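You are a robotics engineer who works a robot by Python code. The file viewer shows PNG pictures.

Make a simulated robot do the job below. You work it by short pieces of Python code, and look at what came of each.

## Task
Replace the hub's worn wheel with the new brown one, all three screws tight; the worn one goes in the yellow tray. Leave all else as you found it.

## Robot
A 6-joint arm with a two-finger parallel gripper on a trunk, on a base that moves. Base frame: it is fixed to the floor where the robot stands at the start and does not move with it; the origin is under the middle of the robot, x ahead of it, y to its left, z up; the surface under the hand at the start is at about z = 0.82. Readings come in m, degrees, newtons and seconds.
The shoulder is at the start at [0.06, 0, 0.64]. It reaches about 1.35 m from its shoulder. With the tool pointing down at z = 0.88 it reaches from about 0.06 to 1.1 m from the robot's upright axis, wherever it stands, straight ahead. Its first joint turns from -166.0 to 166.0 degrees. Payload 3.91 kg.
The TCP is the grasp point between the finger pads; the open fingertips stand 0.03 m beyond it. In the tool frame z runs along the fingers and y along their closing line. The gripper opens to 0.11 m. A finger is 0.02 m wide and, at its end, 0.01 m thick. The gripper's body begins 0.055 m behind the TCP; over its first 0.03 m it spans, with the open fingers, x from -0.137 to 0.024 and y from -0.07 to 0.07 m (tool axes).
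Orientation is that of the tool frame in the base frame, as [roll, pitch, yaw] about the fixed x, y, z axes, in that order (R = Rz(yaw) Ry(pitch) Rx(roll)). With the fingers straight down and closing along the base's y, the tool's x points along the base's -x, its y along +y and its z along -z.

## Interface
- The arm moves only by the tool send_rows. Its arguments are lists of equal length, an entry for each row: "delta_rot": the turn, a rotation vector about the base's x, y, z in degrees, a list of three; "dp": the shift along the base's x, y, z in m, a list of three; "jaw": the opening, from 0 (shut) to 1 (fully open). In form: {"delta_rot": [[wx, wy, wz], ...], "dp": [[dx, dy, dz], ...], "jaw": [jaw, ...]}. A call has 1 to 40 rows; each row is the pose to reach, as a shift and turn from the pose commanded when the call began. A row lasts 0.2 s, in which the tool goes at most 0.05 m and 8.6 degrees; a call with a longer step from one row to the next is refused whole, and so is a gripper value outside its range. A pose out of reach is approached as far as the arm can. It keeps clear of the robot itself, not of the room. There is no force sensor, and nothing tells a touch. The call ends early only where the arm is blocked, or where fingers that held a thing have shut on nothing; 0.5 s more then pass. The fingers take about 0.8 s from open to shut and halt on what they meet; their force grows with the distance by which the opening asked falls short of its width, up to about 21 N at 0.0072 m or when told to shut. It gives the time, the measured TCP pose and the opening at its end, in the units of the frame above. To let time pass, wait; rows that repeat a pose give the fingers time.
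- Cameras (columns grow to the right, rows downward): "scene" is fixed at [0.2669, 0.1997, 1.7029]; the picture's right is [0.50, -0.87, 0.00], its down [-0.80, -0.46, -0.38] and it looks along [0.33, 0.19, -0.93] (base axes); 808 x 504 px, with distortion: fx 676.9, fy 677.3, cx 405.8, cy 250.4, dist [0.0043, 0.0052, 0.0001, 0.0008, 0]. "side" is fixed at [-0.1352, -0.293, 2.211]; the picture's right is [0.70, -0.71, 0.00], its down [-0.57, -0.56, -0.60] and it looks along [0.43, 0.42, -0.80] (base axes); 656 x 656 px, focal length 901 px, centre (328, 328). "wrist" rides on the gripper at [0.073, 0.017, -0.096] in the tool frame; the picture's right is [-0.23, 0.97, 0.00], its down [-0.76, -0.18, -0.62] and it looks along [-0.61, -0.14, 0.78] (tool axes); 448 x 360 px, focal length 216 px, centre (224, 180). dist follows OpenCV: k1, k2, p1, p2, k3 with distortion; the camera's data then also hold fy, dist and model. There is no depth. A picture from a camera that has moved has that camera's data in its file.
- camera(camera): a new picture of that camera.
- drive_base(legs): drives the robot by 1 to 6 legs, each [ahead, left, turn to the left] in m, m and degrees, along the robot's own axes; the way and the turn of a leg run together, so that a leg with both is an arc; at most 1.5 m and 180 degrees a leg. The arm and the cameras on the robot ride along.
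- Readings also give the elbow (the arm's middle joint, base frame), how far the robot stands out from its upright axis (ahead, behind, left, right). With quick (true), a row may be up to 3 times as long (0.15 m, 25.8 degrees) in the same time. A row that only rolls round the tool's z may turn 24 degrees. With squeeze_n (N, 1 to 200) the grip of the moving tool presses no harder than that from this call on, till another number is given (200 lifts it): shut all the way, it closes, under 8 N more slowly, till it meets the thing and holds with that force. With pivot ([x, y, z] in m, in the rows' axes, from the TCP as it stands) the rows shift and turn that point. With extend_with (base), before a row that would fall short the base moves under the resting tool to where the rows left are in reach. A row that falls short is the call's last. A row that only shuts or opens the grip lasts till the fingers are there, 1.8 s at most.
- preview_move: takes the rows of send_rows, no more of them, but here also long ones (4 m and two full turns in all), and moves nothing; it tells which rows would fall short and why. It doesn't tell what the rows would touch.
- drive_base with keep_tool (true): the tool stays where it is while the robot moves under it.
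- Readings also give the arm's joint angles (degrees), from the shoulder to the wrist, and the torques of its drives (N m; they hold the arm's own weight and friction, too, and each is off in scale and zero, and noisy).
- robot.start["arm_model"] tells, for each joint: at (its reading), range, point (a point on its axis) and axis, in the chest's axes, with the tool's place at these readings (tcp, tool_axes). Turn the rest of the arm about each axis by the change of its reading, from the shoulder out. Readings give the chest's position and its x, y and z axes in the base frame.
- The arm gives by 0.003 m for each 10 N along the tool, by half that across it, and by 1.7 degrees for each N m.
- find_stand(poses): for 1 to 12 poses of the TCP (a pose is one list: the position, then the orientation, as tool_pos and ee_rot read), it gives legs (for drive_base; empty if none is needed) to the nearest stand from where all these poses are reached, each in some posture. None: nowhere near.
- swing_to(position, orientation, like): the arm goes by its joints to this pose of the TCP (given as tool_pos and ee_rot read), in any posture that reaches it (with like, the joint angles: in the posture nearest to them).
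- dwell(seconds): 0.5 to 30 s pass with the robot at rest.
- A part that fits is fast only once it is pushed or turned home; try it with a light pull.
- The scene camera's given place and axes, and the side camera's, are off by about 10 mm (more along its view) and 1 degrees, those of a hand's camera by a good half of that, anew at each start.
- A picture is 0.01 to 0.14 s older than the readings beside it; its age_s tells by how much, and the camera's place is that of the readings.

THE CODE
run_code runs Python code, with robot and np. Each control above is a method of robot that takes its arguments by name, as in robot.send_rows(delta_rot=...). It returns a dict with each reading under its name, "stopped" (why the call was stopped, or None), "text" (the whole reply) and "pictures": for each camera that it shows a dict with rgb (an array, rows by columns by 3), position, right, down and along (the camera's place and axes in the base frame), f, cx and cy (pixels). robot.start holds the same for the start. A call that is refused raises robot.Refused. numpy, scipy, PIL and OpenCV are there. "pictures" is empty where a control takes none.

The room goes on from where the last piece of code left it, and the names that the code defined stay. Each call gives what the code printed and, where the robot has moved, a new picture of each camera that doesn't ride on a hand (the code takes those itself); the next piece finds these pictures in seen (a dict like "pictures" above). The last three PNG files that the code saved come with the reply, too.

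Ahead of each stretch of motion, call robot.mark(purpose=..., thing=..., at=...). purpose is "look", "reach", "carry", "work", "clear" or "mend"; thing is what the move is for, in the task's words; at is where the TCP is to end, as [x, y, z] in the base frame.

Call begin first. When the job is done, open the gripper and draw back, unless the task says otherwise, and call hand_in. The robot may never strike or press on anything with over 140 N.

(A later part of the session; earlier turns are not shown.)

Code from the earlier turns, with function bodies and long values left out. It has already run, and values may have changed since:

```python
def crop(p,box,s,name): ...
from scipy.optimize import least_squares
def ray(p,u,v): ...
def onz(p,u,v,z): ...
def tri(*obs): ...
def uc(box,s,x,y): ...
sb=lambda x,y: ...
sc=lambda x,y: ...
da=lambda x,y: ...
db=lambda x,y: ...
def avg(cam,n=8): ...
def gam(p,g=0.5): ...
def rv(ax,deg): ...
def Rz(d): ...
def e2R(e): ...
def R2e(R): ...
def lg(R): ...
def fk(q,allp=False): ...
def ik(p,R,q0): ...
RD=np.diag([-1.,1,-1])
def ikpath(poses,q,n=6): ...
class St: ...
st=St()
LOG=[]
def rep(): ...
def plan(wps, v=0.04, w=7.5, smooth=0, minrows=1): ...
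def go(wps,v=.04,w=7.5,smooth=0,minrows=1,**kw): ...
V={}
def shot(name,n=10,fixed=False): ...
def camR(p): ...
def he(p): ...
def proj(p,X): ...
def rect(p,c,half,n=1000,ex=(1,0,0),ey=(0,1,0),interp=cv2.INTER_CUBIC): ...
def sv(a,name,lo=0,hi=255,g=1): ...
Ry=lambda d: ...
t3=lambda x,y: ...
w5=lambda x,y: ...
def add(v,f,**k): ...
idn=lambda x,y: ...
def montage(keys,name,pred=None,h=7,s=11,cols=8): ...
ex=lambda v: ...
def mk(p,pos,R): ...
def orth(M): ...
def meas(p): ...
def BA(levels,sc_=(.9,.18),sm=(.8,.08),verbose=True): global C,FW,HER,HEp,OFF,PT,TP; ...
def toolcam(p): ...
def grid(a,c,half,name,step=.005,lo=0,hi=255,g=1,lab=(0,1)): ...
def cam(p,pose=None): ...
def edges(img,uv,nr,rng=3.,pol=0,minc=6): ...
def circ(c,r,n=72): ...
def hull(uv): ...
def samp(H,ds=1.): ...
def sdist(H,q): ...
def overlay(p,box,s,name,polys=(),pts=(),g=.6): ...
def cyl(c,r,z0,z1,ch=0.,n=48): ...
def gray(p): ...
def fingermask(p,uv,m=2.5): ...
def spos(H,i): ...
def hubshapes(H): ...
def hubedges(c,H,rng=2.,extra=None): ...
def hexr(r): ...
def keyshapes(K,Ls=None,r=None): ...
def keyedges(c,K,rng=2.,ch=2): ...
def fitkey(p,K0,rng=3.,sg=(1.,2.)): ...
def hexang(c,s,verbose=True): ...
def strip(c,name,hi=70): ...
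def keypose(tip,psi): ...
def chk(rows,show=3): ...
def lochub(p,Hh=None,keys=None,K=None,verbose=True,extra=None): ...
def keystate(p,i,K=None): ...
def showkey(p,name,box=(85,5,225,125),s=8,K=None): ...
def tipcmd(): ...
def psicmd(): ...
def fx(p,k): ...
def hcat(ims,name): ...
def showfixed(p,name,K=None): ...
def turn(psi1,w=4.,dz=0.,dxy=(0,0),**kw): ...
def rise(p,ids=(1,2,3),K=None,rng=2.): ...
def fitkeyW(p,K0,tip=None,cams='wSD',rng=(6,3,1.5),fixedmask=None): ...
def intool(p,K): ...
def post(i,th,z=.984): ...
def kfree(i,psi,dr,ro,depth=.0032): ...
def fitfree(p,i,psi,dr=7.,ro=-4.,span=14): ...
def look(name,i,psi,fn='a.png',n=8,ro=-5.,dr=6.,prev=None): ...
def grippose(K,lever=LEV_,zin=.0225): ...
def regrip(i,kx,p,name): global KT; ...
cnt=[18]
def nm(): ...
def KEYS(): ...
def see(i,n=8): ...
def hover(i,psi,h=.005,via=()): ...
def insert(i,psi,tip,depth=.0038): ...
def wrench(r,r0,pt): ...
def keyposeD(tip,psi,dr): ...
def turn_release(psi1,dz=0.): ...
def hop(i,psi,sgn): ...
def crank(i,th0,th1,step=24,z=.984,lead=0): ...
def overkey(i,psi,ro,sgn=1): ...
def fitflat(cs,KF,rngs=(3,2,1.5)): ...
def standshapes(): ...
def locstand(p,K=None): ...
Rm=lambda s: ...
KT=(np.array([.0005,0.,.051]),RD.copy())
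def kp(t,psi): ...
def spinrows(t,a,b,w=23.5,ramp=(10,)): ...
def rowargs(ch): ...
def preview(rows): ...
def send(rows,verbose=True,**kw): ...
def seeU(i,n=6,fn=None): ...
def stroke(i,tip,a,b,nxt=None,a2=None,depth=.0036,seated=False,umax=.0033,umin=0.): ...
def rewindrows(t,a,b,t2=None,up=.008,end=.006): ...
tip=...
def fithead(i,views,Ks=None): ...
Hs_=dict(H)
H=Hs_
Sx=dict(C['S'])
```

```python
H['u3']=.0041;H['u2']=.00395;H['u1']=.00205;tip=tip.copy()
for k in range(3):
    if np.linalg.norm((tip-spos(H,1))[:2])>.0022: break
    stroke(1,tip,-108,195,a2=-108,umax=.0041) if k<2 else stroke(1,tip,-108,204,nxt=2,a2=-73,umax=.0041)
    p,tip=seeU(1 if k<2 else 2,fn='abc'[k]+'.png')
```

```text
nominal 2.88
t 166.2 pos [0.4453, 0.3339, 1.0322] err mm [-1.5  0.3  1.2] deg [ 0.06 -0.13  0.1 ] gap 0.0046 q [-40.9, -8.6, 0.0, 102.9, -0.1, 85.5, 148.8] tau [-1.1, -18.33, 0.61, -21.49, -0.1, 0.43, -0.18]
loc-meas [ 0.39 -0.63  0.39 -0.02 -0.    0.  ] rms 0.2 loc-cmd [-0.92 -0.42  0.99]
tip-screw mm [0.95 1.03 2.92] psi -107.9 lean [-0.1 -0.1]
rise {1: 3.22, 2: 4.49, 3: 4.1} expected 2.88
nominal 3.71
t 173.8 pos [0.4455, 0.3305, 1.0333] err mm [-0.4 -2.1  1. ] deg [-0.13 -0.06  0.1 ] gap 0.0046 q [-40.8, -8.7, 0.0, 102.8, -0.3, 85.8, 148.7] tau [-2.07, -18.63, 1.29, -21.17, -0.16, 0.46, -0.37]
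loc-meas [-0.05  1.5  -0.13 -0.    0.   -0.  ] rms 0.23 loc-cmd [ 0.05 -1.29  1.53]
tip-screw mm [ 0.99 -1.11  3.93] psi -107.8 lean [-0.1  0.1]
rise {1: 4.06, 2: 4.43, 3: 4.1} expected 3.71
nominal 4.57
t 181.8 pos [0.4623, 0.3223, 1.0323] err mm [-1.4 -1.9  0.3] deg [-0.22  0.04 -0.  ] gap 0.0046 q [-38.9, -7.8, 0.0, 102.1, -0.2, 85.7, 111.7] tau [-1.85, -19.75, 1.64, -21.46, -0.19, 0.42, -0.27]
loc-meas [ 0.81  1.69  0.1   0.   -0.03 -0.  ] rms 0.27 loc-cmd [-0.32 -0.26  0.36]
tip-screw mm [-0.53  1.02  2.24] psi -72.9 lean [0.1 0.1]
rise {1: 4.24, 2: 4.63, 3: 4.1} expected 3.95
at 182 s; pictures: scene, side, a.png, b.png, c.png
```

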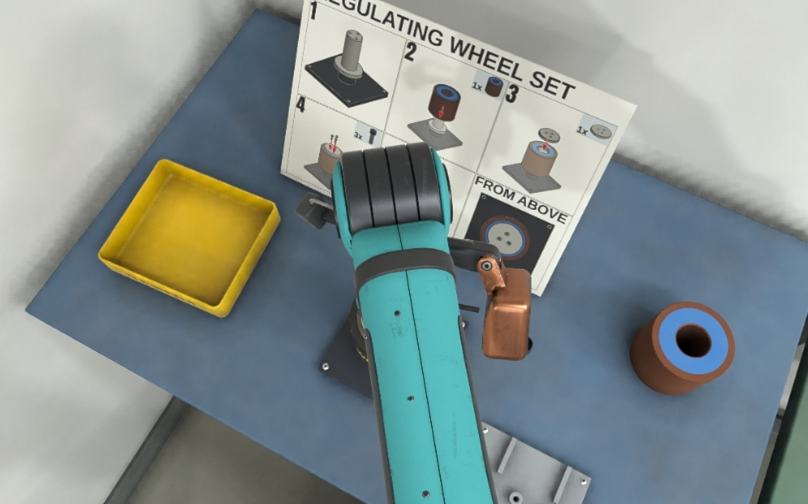

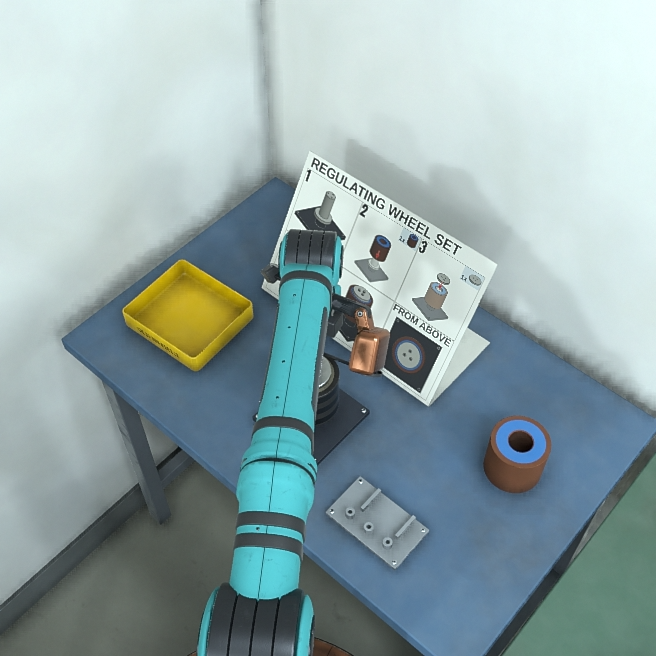

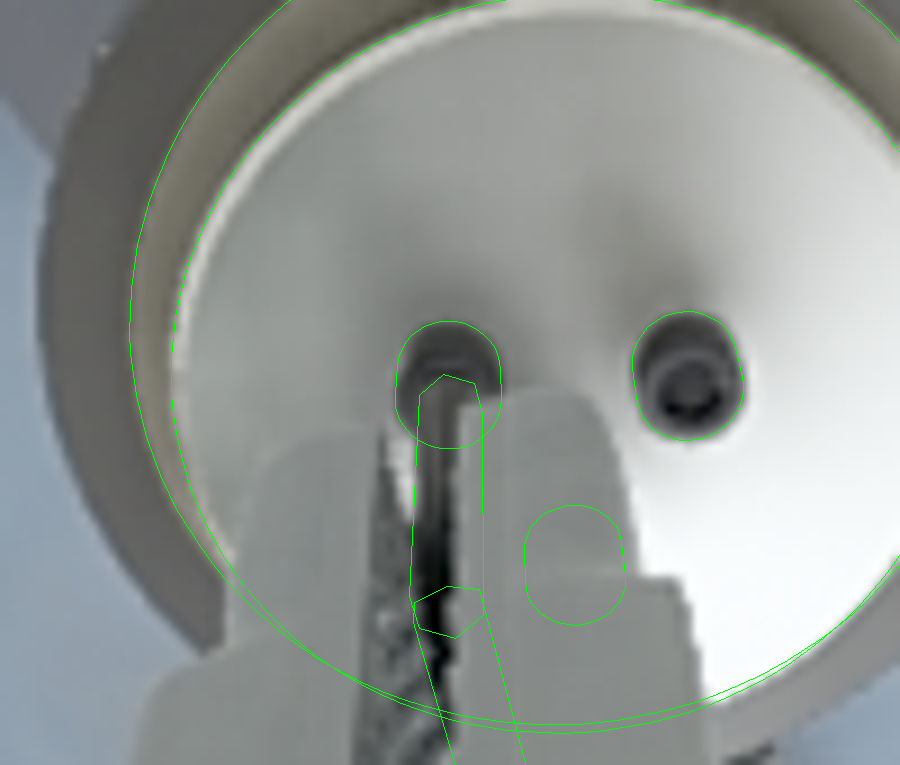

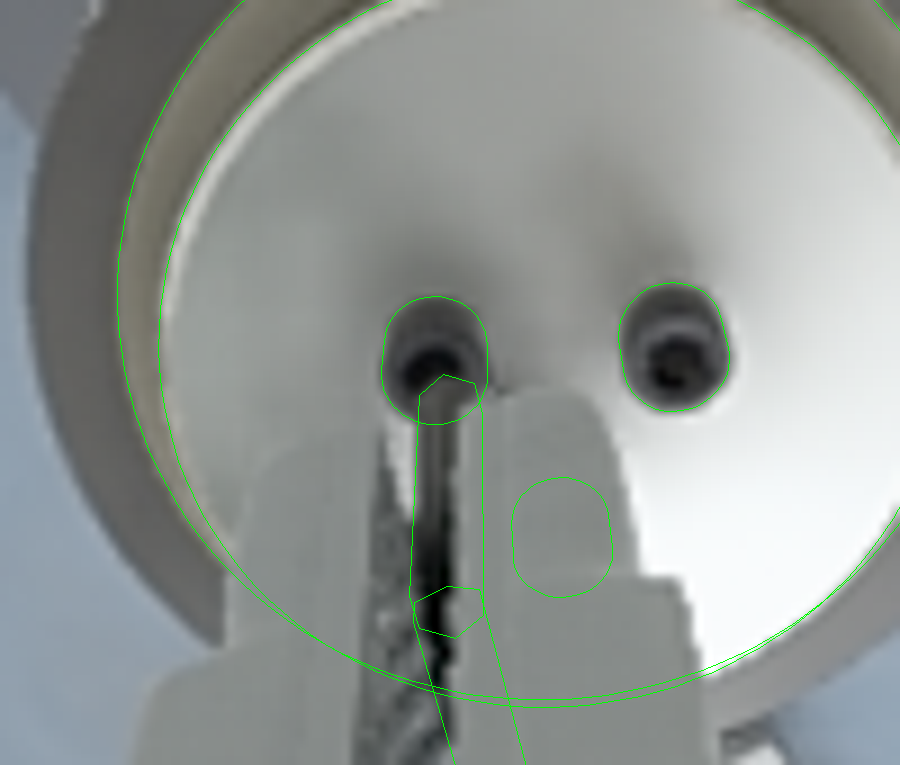

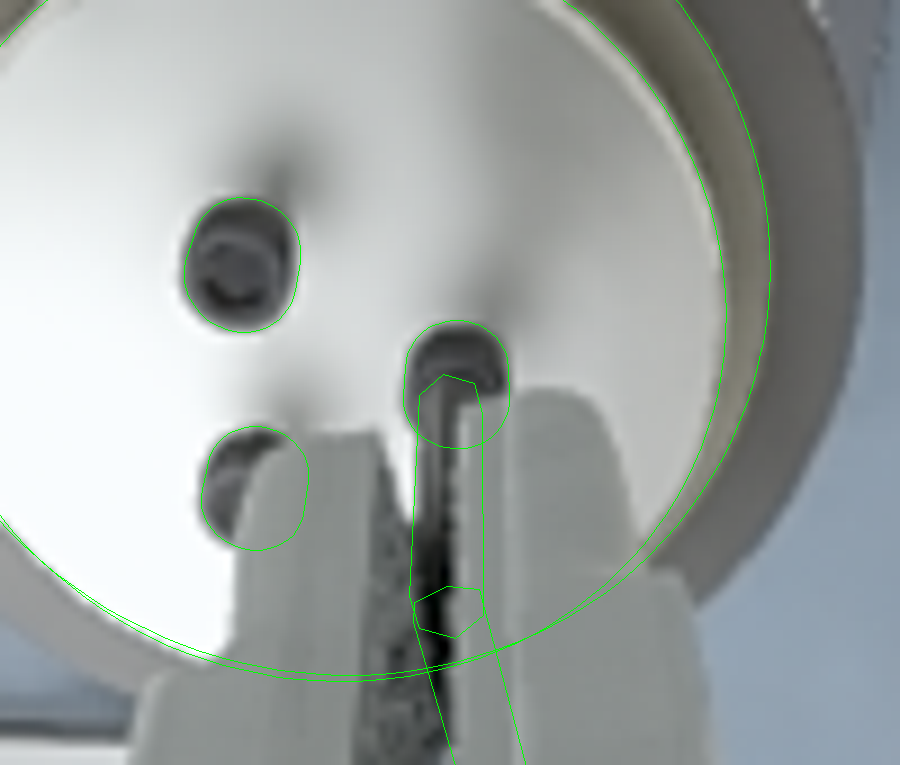

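```python
H['u1']=.004
t=tipcmd()+spos(H,2)-tip;a=-73
rows=[kp(t+[0,0,.0018],a),kp(t+[0,0,.0002],a),kp(t-[0,0,.0018],a+1),kp(t-[0,0,.0036],a+4)];r2,t1=spinrows(t-[0,0,.0036],a+4,135,ramp=(5,12,24));rows+=r2
rows+=[kp(t1+[0,0,.004],135),kp(t1+[0,0,.010],135),kp(t1+[-.003,-.005,.022],130)]
robot.mark(purpose='work',thing='screw',at=rows[-1][0].tolist());send(rows);H['u2']=.004
p,tip=seeU(2,10,fn='a.png')
fithead(3,['k%d'%k for k in(19,23,25,26,27,35,36,39,41,53,54)]);fithead(1,['k53','k54']);fithead(2,['k54'])
```

```text
t 186.0 pos [0.4588, 0.3177, 1.0496] err mm [-2.  -1.3  0.8] deg [-0.26  0.31  0.1 ] gap 0.0046 q [-38.6, -8.3, 0.0, 100.7, 0.0, 87.9, -91.5] tau [-0.99, -20.43, 1.0, -21.48, 0.07, 0.36, -0.26]
loc-meas [ 0.53  0.09  0.02 -0.01 -0.01 -0.  ] rms 0.17 loc-cmd [-1.14 -1.18  0.77]
tip-screw mm [-4.01 -6.02 19.33] psi 130.1 lean [0.3 0.3]
rise {1: 4.0, 2: 4.01, 3: 4.7} expected 4.0
s3 dx,dy [-0.25 -0.12] rise 4.12
s1 dx,dy [-0.21  0.59] rise 5.58
s2 dx,dy [-0.39  0.46] rise 2.65
at 186 s; pictures: scene, side, a.png
```

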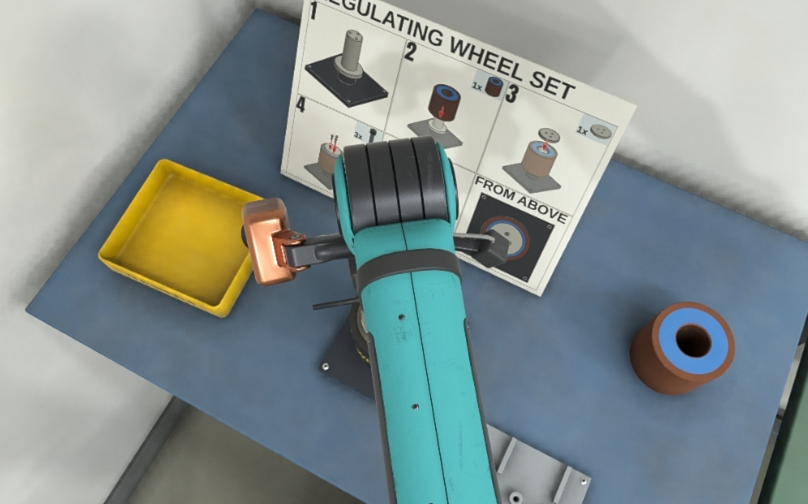

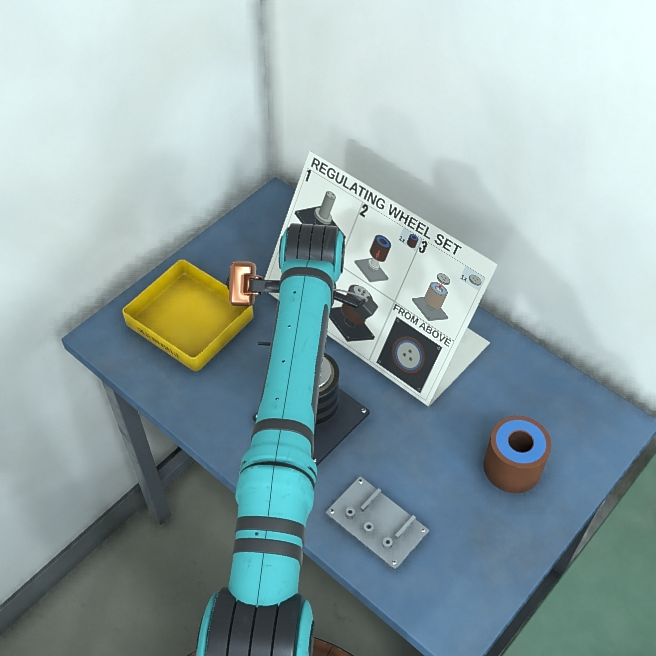

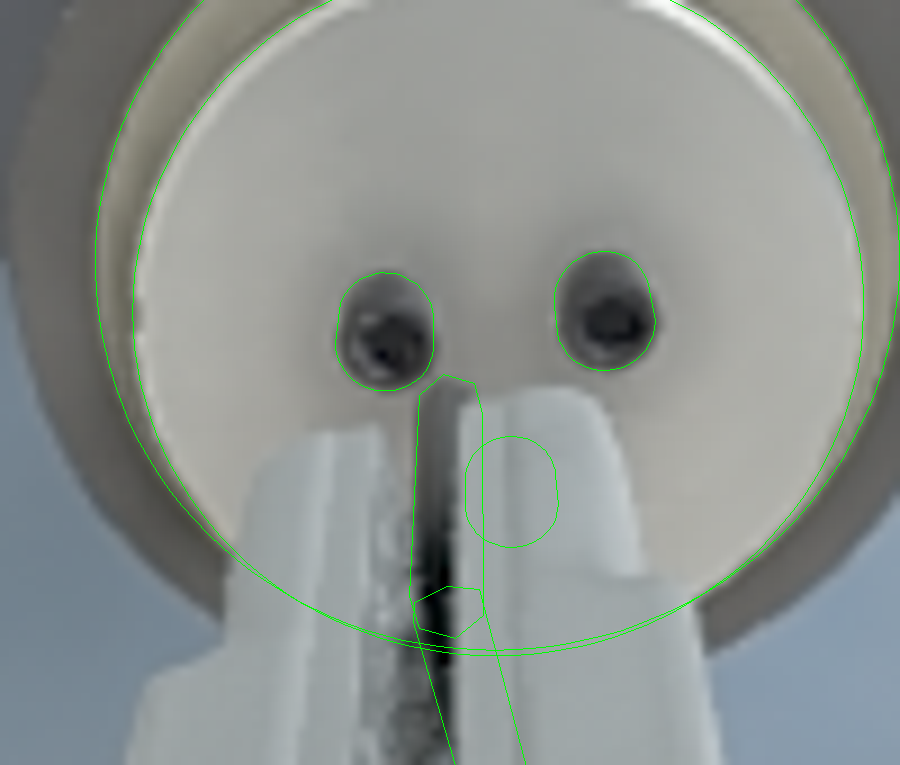

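```python
o3=PT['o3'].copy()
robot.mark(purpose='carry',thing='hex key',at=kp(o3-[0,0,.012],93)[0].tolist())
rows=plan([kp([.39,.16,1.0],103),kp(o3+[.001,.008,.05],93),kp(o3+[.001,.002,.014],93)],smooth=1.5);rows.append(kp(o3+[.001,.002,.005],93))
if chk(rows): send(rows)
r0=LOG[-1][2];p=shot(nm(),8,True);a,B=locstand(p,KT);tip=a+B@KT[0];print((tip-o3)*1e3)
overlay(p,(150,60,310,200),6,'a.png',[hull(proj(cam(p),X)) for X in standshapes().values()]+[hull(proj(toolcam(p),X)) for X in keyshapes(KT).values()])
for i in(1,2,3): fithead(i,[fx(p,'S'),fx(p,'D'),'k54'])
crop(gam(p['scene']),(345,270,445,360),9,'b.png')
```

```text
rows 10 min [-36. -28.   0. 104.   0.  76. -87.] max [-11. -11.   0. 131.   0.  89. -78.] ok True
t 189.1 pos [0.362, 0.0567, 0.8981] err mm [-1.2 -3.2  1. ] deg [0.19 0.11 0.1 ] gap 0.0046 q [-10.5, -27.8, 0.0, 131.3, 0.2, 76.6, -82.7] tau [-2.31, 3.04, 1.4, -22.29, 0.2, 0.11, -0.13]
stand loc-meas [ 0.44 -0.52 -1.18 -0.02  0.01 -0.05] rms 0.27 loc-cmd [-0.28 -3.41 -0.26]
[ 0.6162 -1.2917  4.7393]
s1 dx,dy [-0.67 -0.24] rise 2.84
s2 dx,dy [-0.36  0.09] rise 3.05
s3 dx,dy [-0.46 -0.06] rise 3.45
at 189 s; pictures: scene, side, a.png, b.png
```

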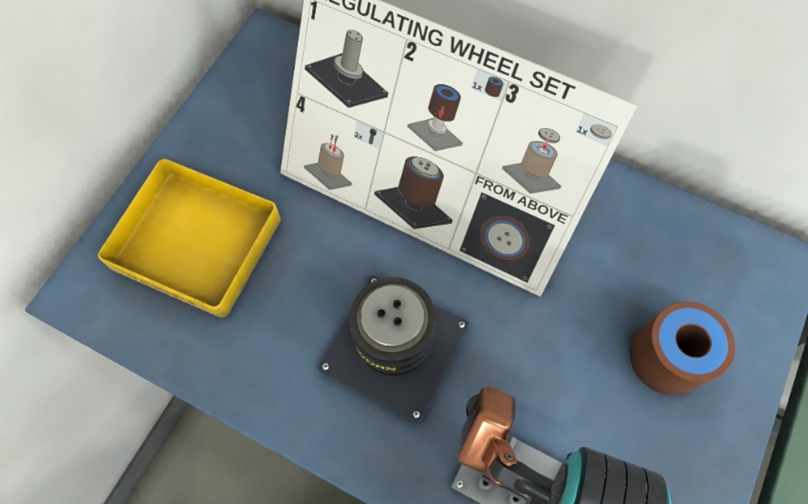

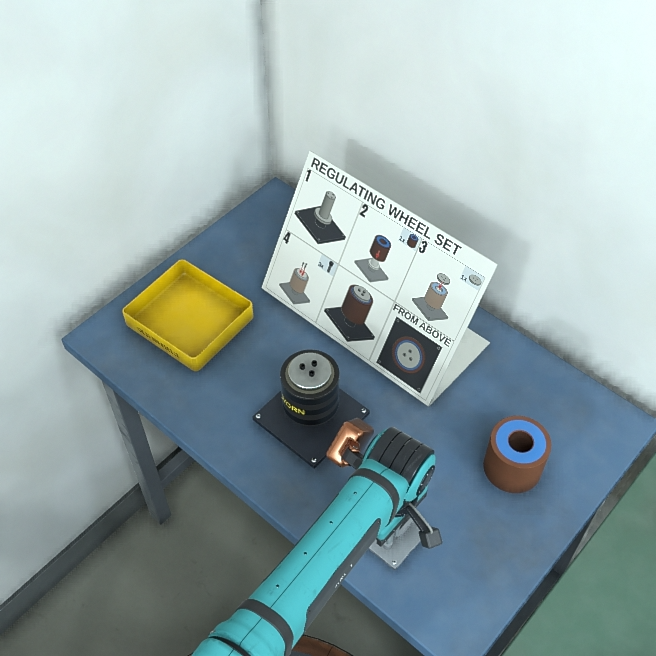

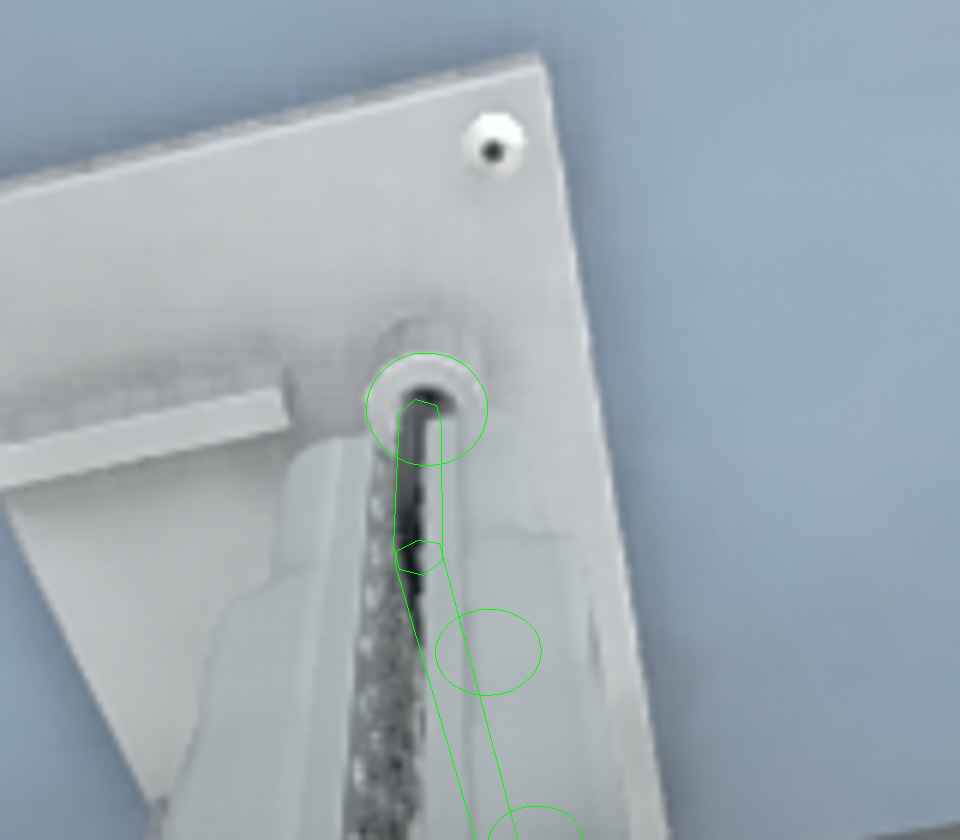

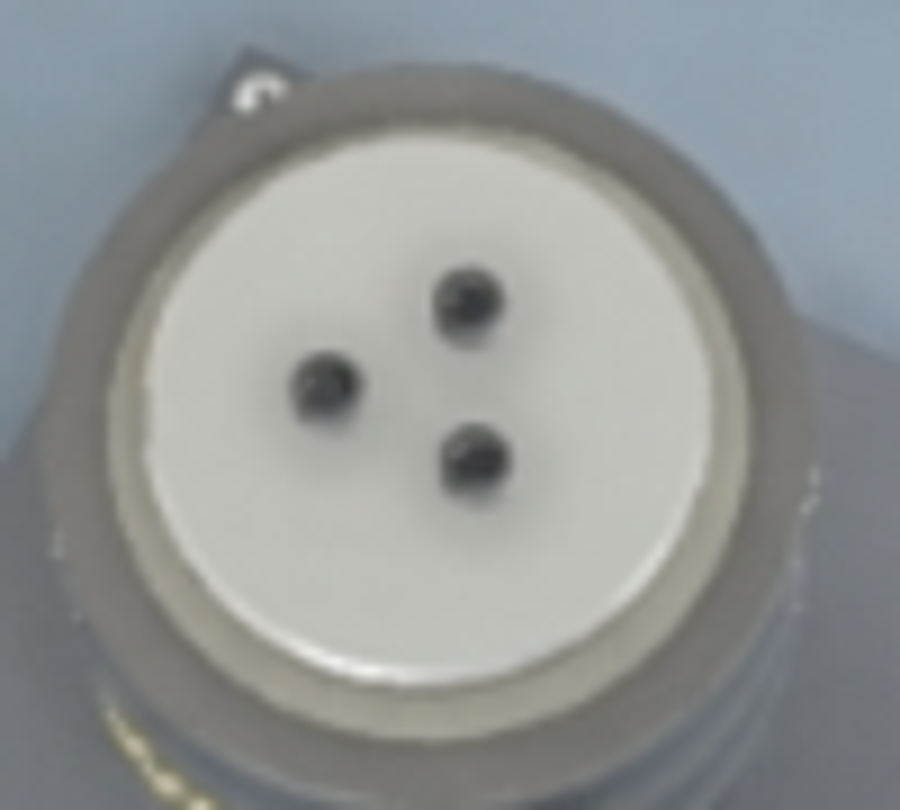

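```python
t=tipcmd()+o3-tip
send([kp(t+[0,0,z],93) for z in(.002,0,-.003,-.007,-.010,-.012)])
p=shot(nm(),6);a,B=locstand(p,KT);tip=a+B@KT[0];print((tip-o3)*1e3,wrench(LOG[-1][2],r0,tip))
```

```text
t 190.7 pos [0.3626, 0.0573, 0.8821] err mm [ 0.  -3.9  1.7] deg [0.19 0.11 0.1 ] gap 0.0046 q [-10.8, -27.5, 0.0, 132.7, 0.2, 74.9, -82.3] tau [-1.1, 3.36, 1.85, -21.29, 0.22, -0.1, -0.19]
stand loc-meas [ 0.48  0.3  -1.08  0.    0.    0.  ] rms 0.13 loc-cmd [ 0.66 -2.88  1.12]
[  0.9548   0.568  -10.6214] [-0.7719 -0.0993  2.2244]
at 191 s; pictures: scene, side
```

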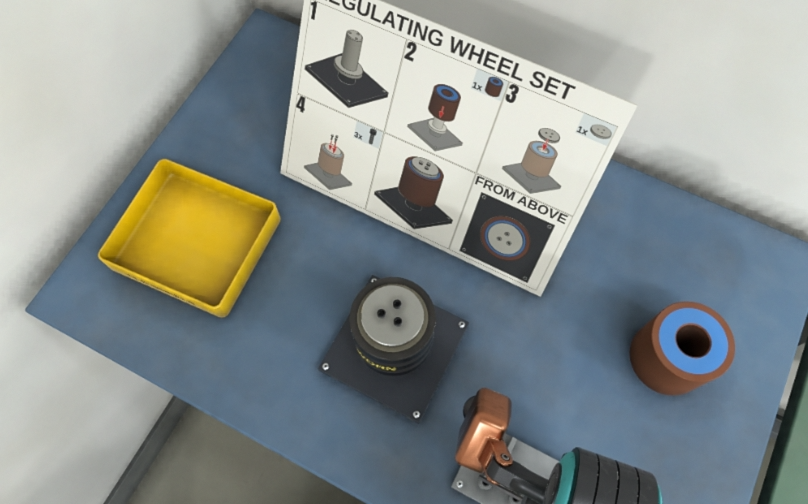

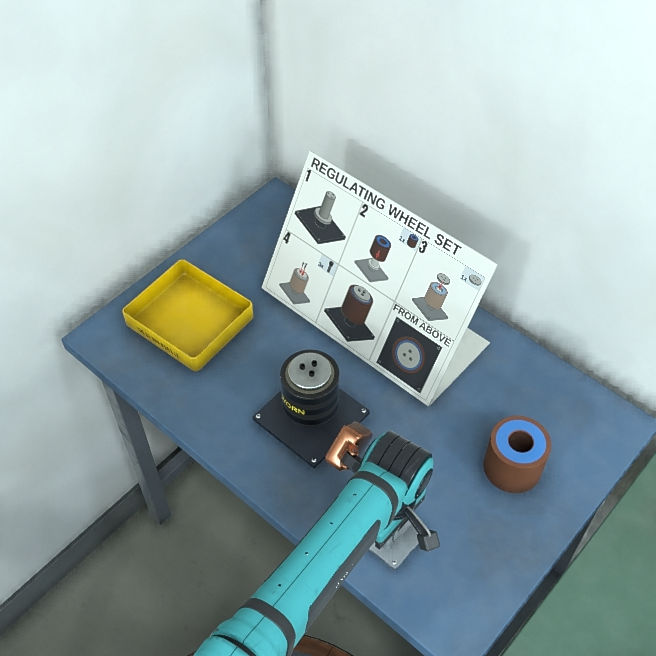

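```python
t=tipcmd()+[-.0004,-.0002,-.0025];send([kp(t,93),kp(t,93)[:2]+(0,),kp(t,93)[:2]+(.13,)]);PARKC=(st.p.copy(),st.R.copy())
robot.mark(purpose='clear',thing='hex key',at=(st.p+[0,0,.035]).tolist())
go([(st.p+[0,0,.035],None,.3)],v=.015)
pk=shot('park',8,True);locstand(pk,intool(pk,(o3-[0,0,.014],Rz(93))))
Kp=fitkeyW(pk,(o3-[0,0,.014],Rz(93)@Ry(4)),o3-[0,0,.014],'w');overlay(pk,(150,60,310,220),6,'a.png',[hull(proj(cam(pk),X)) for X in list(standshapes().values())+list(keyshapes(Kp).values())])
RC_=Rz(63)@RD;HC=np.array([H['cx'],H['cy'],0]);capg=HC+[0,0,.9912]
robot.mark(purpose='reach',thing='cap with its screws',at=capg.tolist())
rows=plan([([.385,.12,1.02],Rz(82)@RD,.6),(capg+[0,-.02,.05],RC_,.82),(capg+[0,0,.022],RC_,.82)],smooth=1.2);rows.append((capg+[.0006,.001,.012],RC_,.82))
if chk(rows): send(rows)
p=shot('c1',8);a,B=lochub(p,keys=['label','cap']);print(B.T@(capg-a))
def showhub(p,name,box=(110,50,340,220),s=5,extra=()): c=cam(p);return overlay(c,box,s,name,[hull(proj(c,X)) for X in list(hubshapes(H).values())+list(extra)])
showhub(p,'b.png');print(rise(p))
```

```text
t 191.5 pos [0.362, 0.059, 0.8796] err mm [-0.2 -2.   1.7] deg [-0.01  0.2   0.2 ] gap 0.0145 q [-11.2, -27.4, 0.0, 132.9, 0.0, 74.6, -82.0] tau [-0.8, 1.87, 1.03, -20.87, 0.19, 0.09, -0.19]
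t 192.6 pos [0.3604, 0.0585, 0.9159] err mm [-1.8 -2.5  3. ] deg [0.09 0.21 0.2 ] gap 0.0326 q [-11.0, -28.1, 0.0, 129.7, 0.1, 78.6, -82.1] tau [-1.42, 3.27, 0.95, -21.55, -0.08, 0.22, -0.22]
stand loc-meas [ 0.46  0.42 -2.42 -0.    0.   -0.04] rms 0.26 loc-cmd [-0.27 -1.74  0.3 ]
key psi 92.7 droop 9.0 roll 0.7 tip [0.3623 0.0575 0.8272] grip pt in tool [-0.0603 -0.0015  0.0623]
rows 10 min [-40. -27.   0. 105.   0.  81. -75.] max [-15.  -8.   0. 126.   0.  87. -23.] ok True
t 195.6 pos [0.4532, 0.3221, 1.0039] err mm [ 0.9 -1.5  0.7] deg [-0.09  0.27  0.2 ] gap 0.0895 q [-39.3, -8.5, 0.0, 105.7, 0.0, 82.9, -23.8] tau [-1.83, -19.33, 0.74, -21.37, 0.06, 0.11, -0.14]
loc-meas [-0.51 -0.76 -0.29 -0.01  0.01  0.  ] rms 0.16 loc-cmd [ 1.34 -1.56  0.33]
[0.0003 0.002  0.0123]
{1: np.float64(3.8), 2: np.float64(3.68), 3: np.float64(3.52)}
at 196 s; pictures: scene, side, a.png, b.png
```

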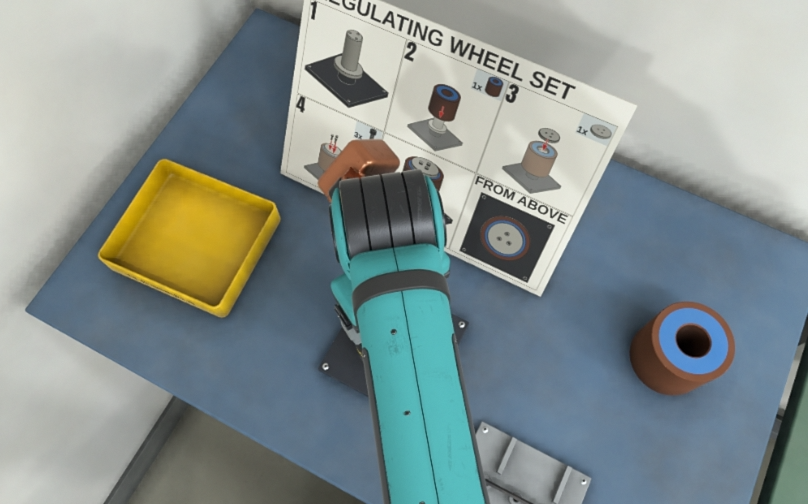

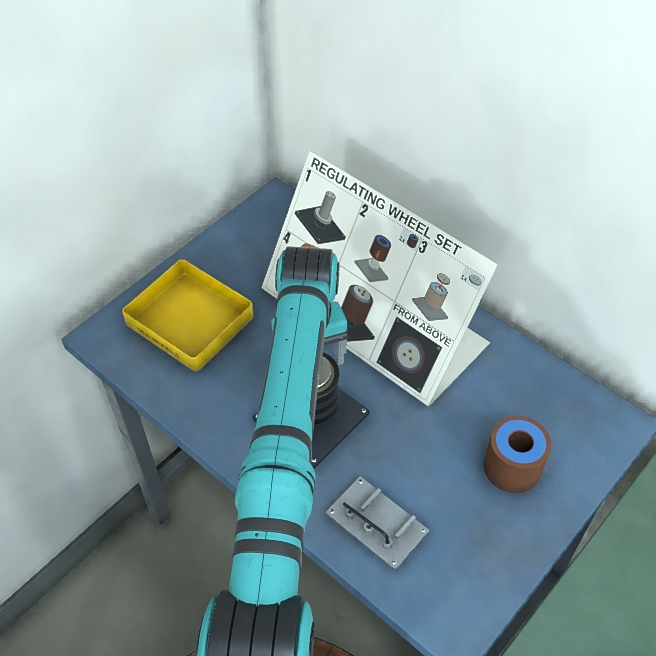

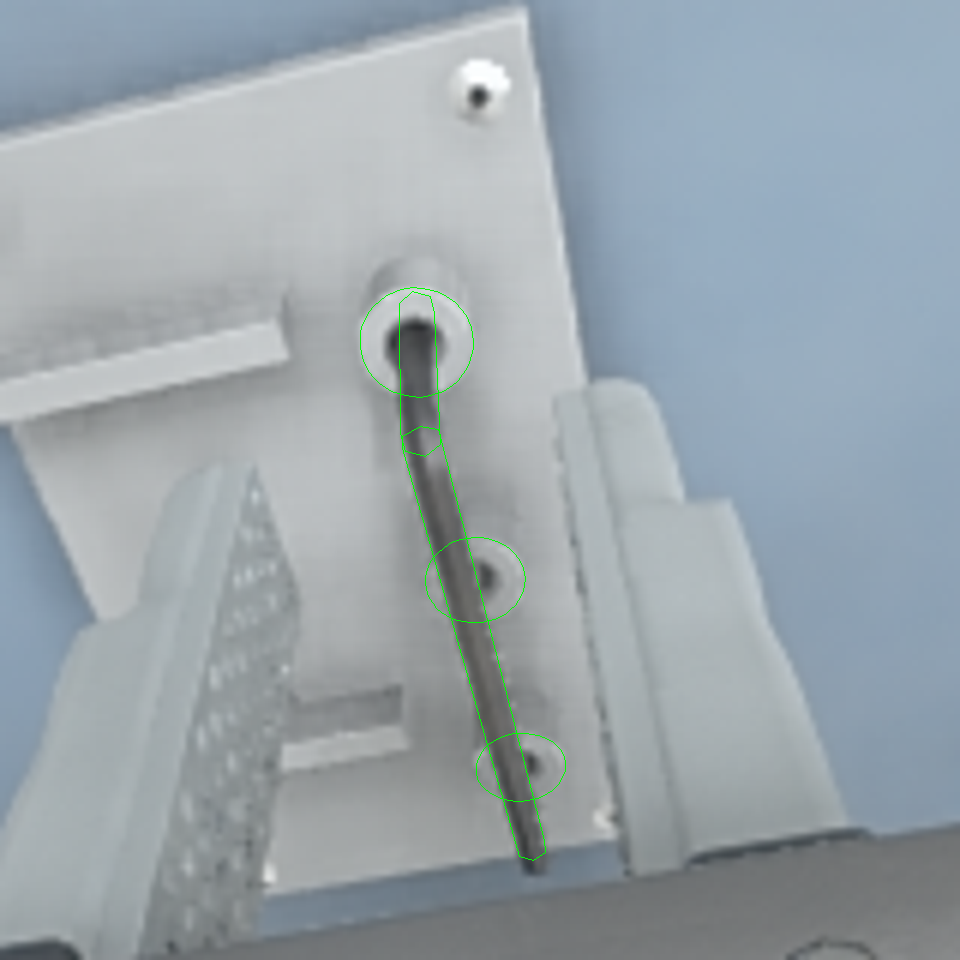

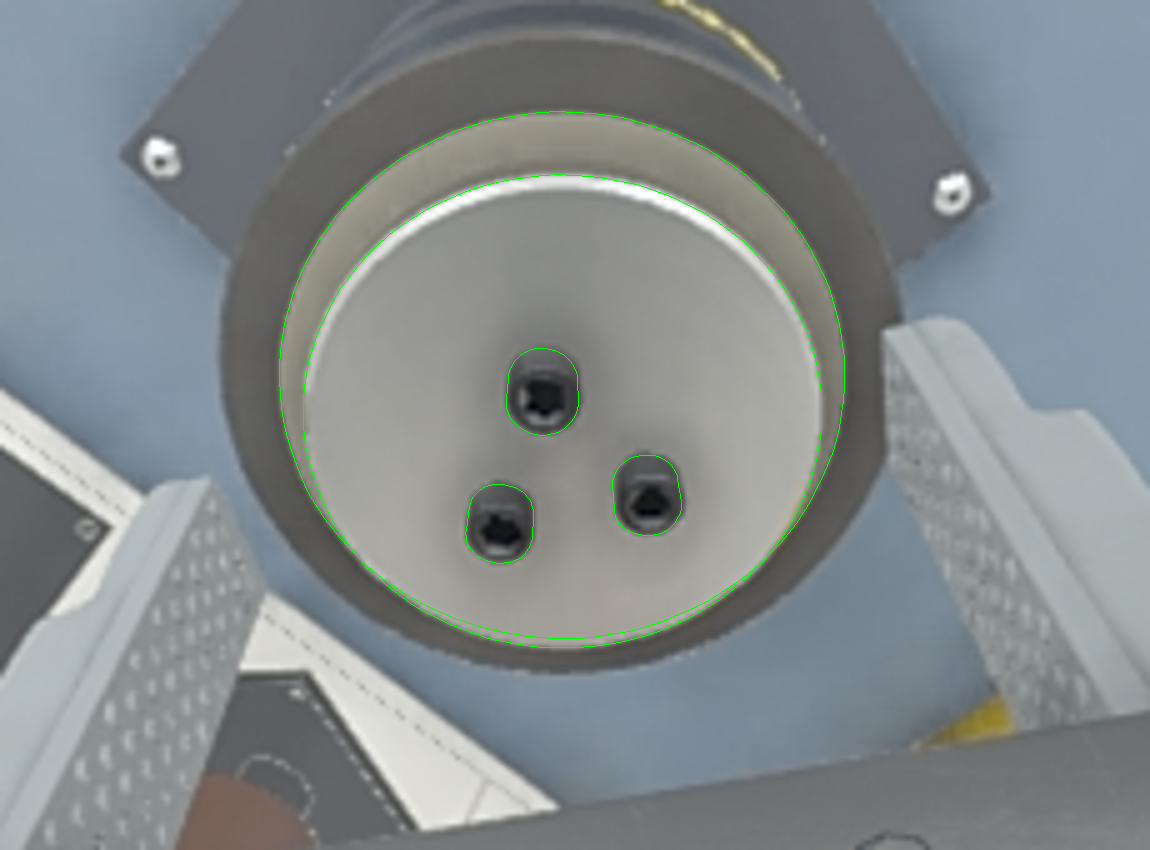

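```python
e=capg-a;r0=LOG[-1][2]
go([(st.p+e*[1,1,.5],None,.76),(st.p+e,None,.70)],v=.005)
go([(None,None,.55)])
p=shot('c2',8);a,B=lochub(p,keys=['label']);print(B.T@(capg-a),wrench(LOG[-1][2],r0,a-[0,0,.027]));showhub(p,'a.png')
robot.mark(purpose='carry',thing='cap with its screws',at=[.50,.12,.853])
go([(st.p+[0,0,.0075],None,.55)],v=.002)
p=shot('c3',8);a,B=meas(p);print((a-st.p)*1e3,wrench(LOG[-1][2],r0,a-[0,0,.027]));overlay(p,(110,50,340,220),5,'b.png',[hull(proj(cam(V['c2']),X)) for X in hubshapes(H).values()])
```

```text
t 196.7 pos [0.4504, 0.3228, 0.9909] err mm [ 0.  -1.4  0. ] deg [ 0.04 -0.13  0.2 ] gap 0.0768 q [-39.6, -8.7, 0.0, 107.2, -0.1, 81.2, -23.5] tau [-0.93, -18.94, 1.03, -20.87, 0.04, -0.05, -0.14]
t 197.2 pos [0.4506, 0.3227, 0.9908] err mm [ 0.2 -1.5 -0.1] deg [-0.05 -0.09  0.2 ] gap 0.0711 q [-39.6, -8.7, 0.0, 107.2, -0.1, 81.3, -23.5] tau [-2.6, -18.06, 1.05, -22.16, -0.1, -0.31, -0.22]
loc-meas [ 0.25 -0.11 -0.37  0.   -0.    0.  ] rms 0.11 loc-cmd [ 0.8  -1.62  0.11]
[-0.0003 -0.0005 -0.0002] [-1.7718 -0.8536 -0.1882]
t 198.4 pos [0.449, 0.3233, 0.9978] err mm [-1.4 -0.9 -0.6] deg [ 0.09 -0.05  0.1 ] gap 0.0711 q [-39.8, -8.9, 0.0, 106.6, -0.1, 82.0, -23.3] tau [-1.65, -20.04, 1.5, -24.34, 0.02, 0.05, -0.18]
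[-0.7959 -0.5455 -0.0143] [-0.4333 -0.1178 -4.5671]
at 198 s; pictures: scene, side, a.png, b.png
```

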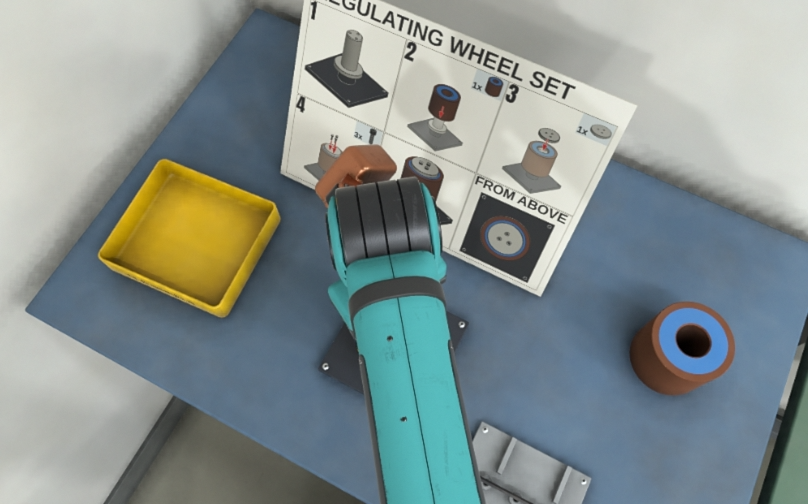

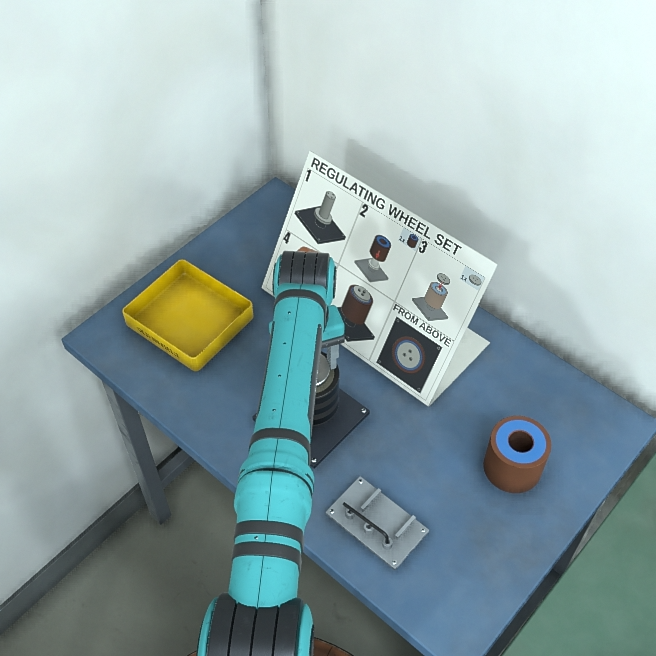

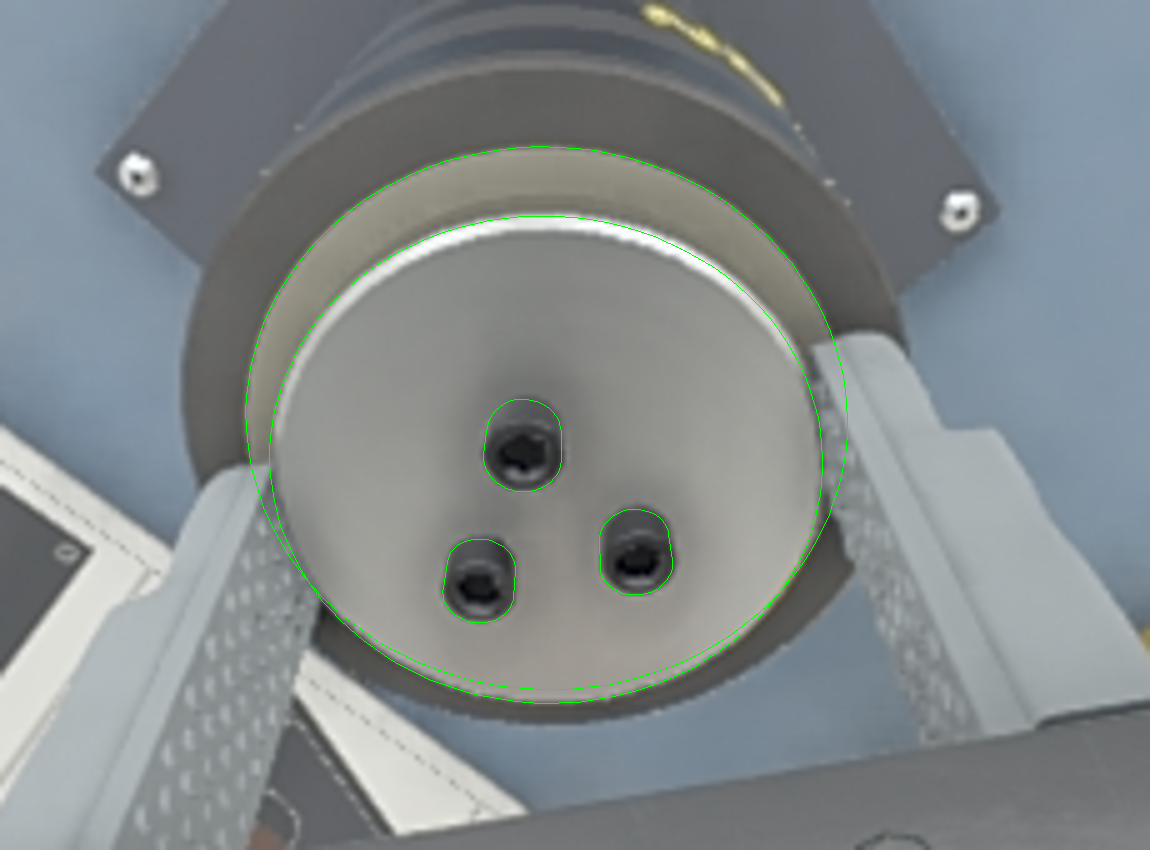

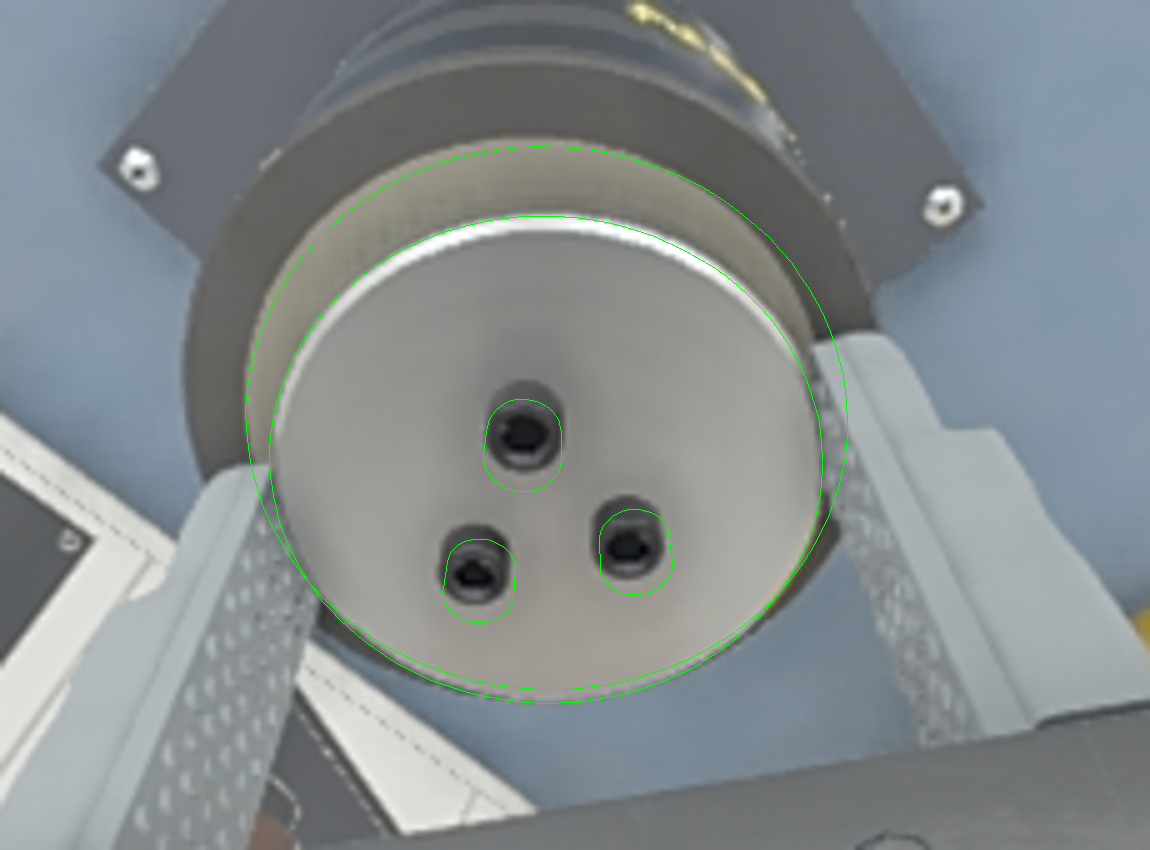

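```python
CS=np.array([.51,.125,.853])
rows=plan([(st.p+[0,0,.035],None,.55),([.485,.21,1.025],None,.55),(CS+[0,.01,.09],None,.55),(CS+[0,0,.025],None,.55)],v=.025,smooth=1.2);rows+=[(CS+[0,0,.016],st.R,.55),(CS+[0,0,.012],st.R,.55)]
send(rows);r0=LOG[-1][2]
p=shot('c4',8,True);crop(p,(110,50,340,220),4,'a.png');crop(gam(p['scene'],.7),(345,270,445,360),10,'b.png');crop(gam(p['side'],.7),(275,340,465,480),6,'c.png')
```

```text
t 202.7 pos [0.5076, 0.1247, 0.8658] err mm [-2.4 -0.3  0.8] deg [ 0.22 -0.    0.3 ] gap 0.0711 q [-15.4, -10.6, 0.0, 122.2, 0.2, 68.3, -47.8] tau [-1.81, -17.11, 1.52, -23.1, 0.1, 0.19, -0.09]
at 203 s; pictures: scene, side, a.png, b.png, c.png
```

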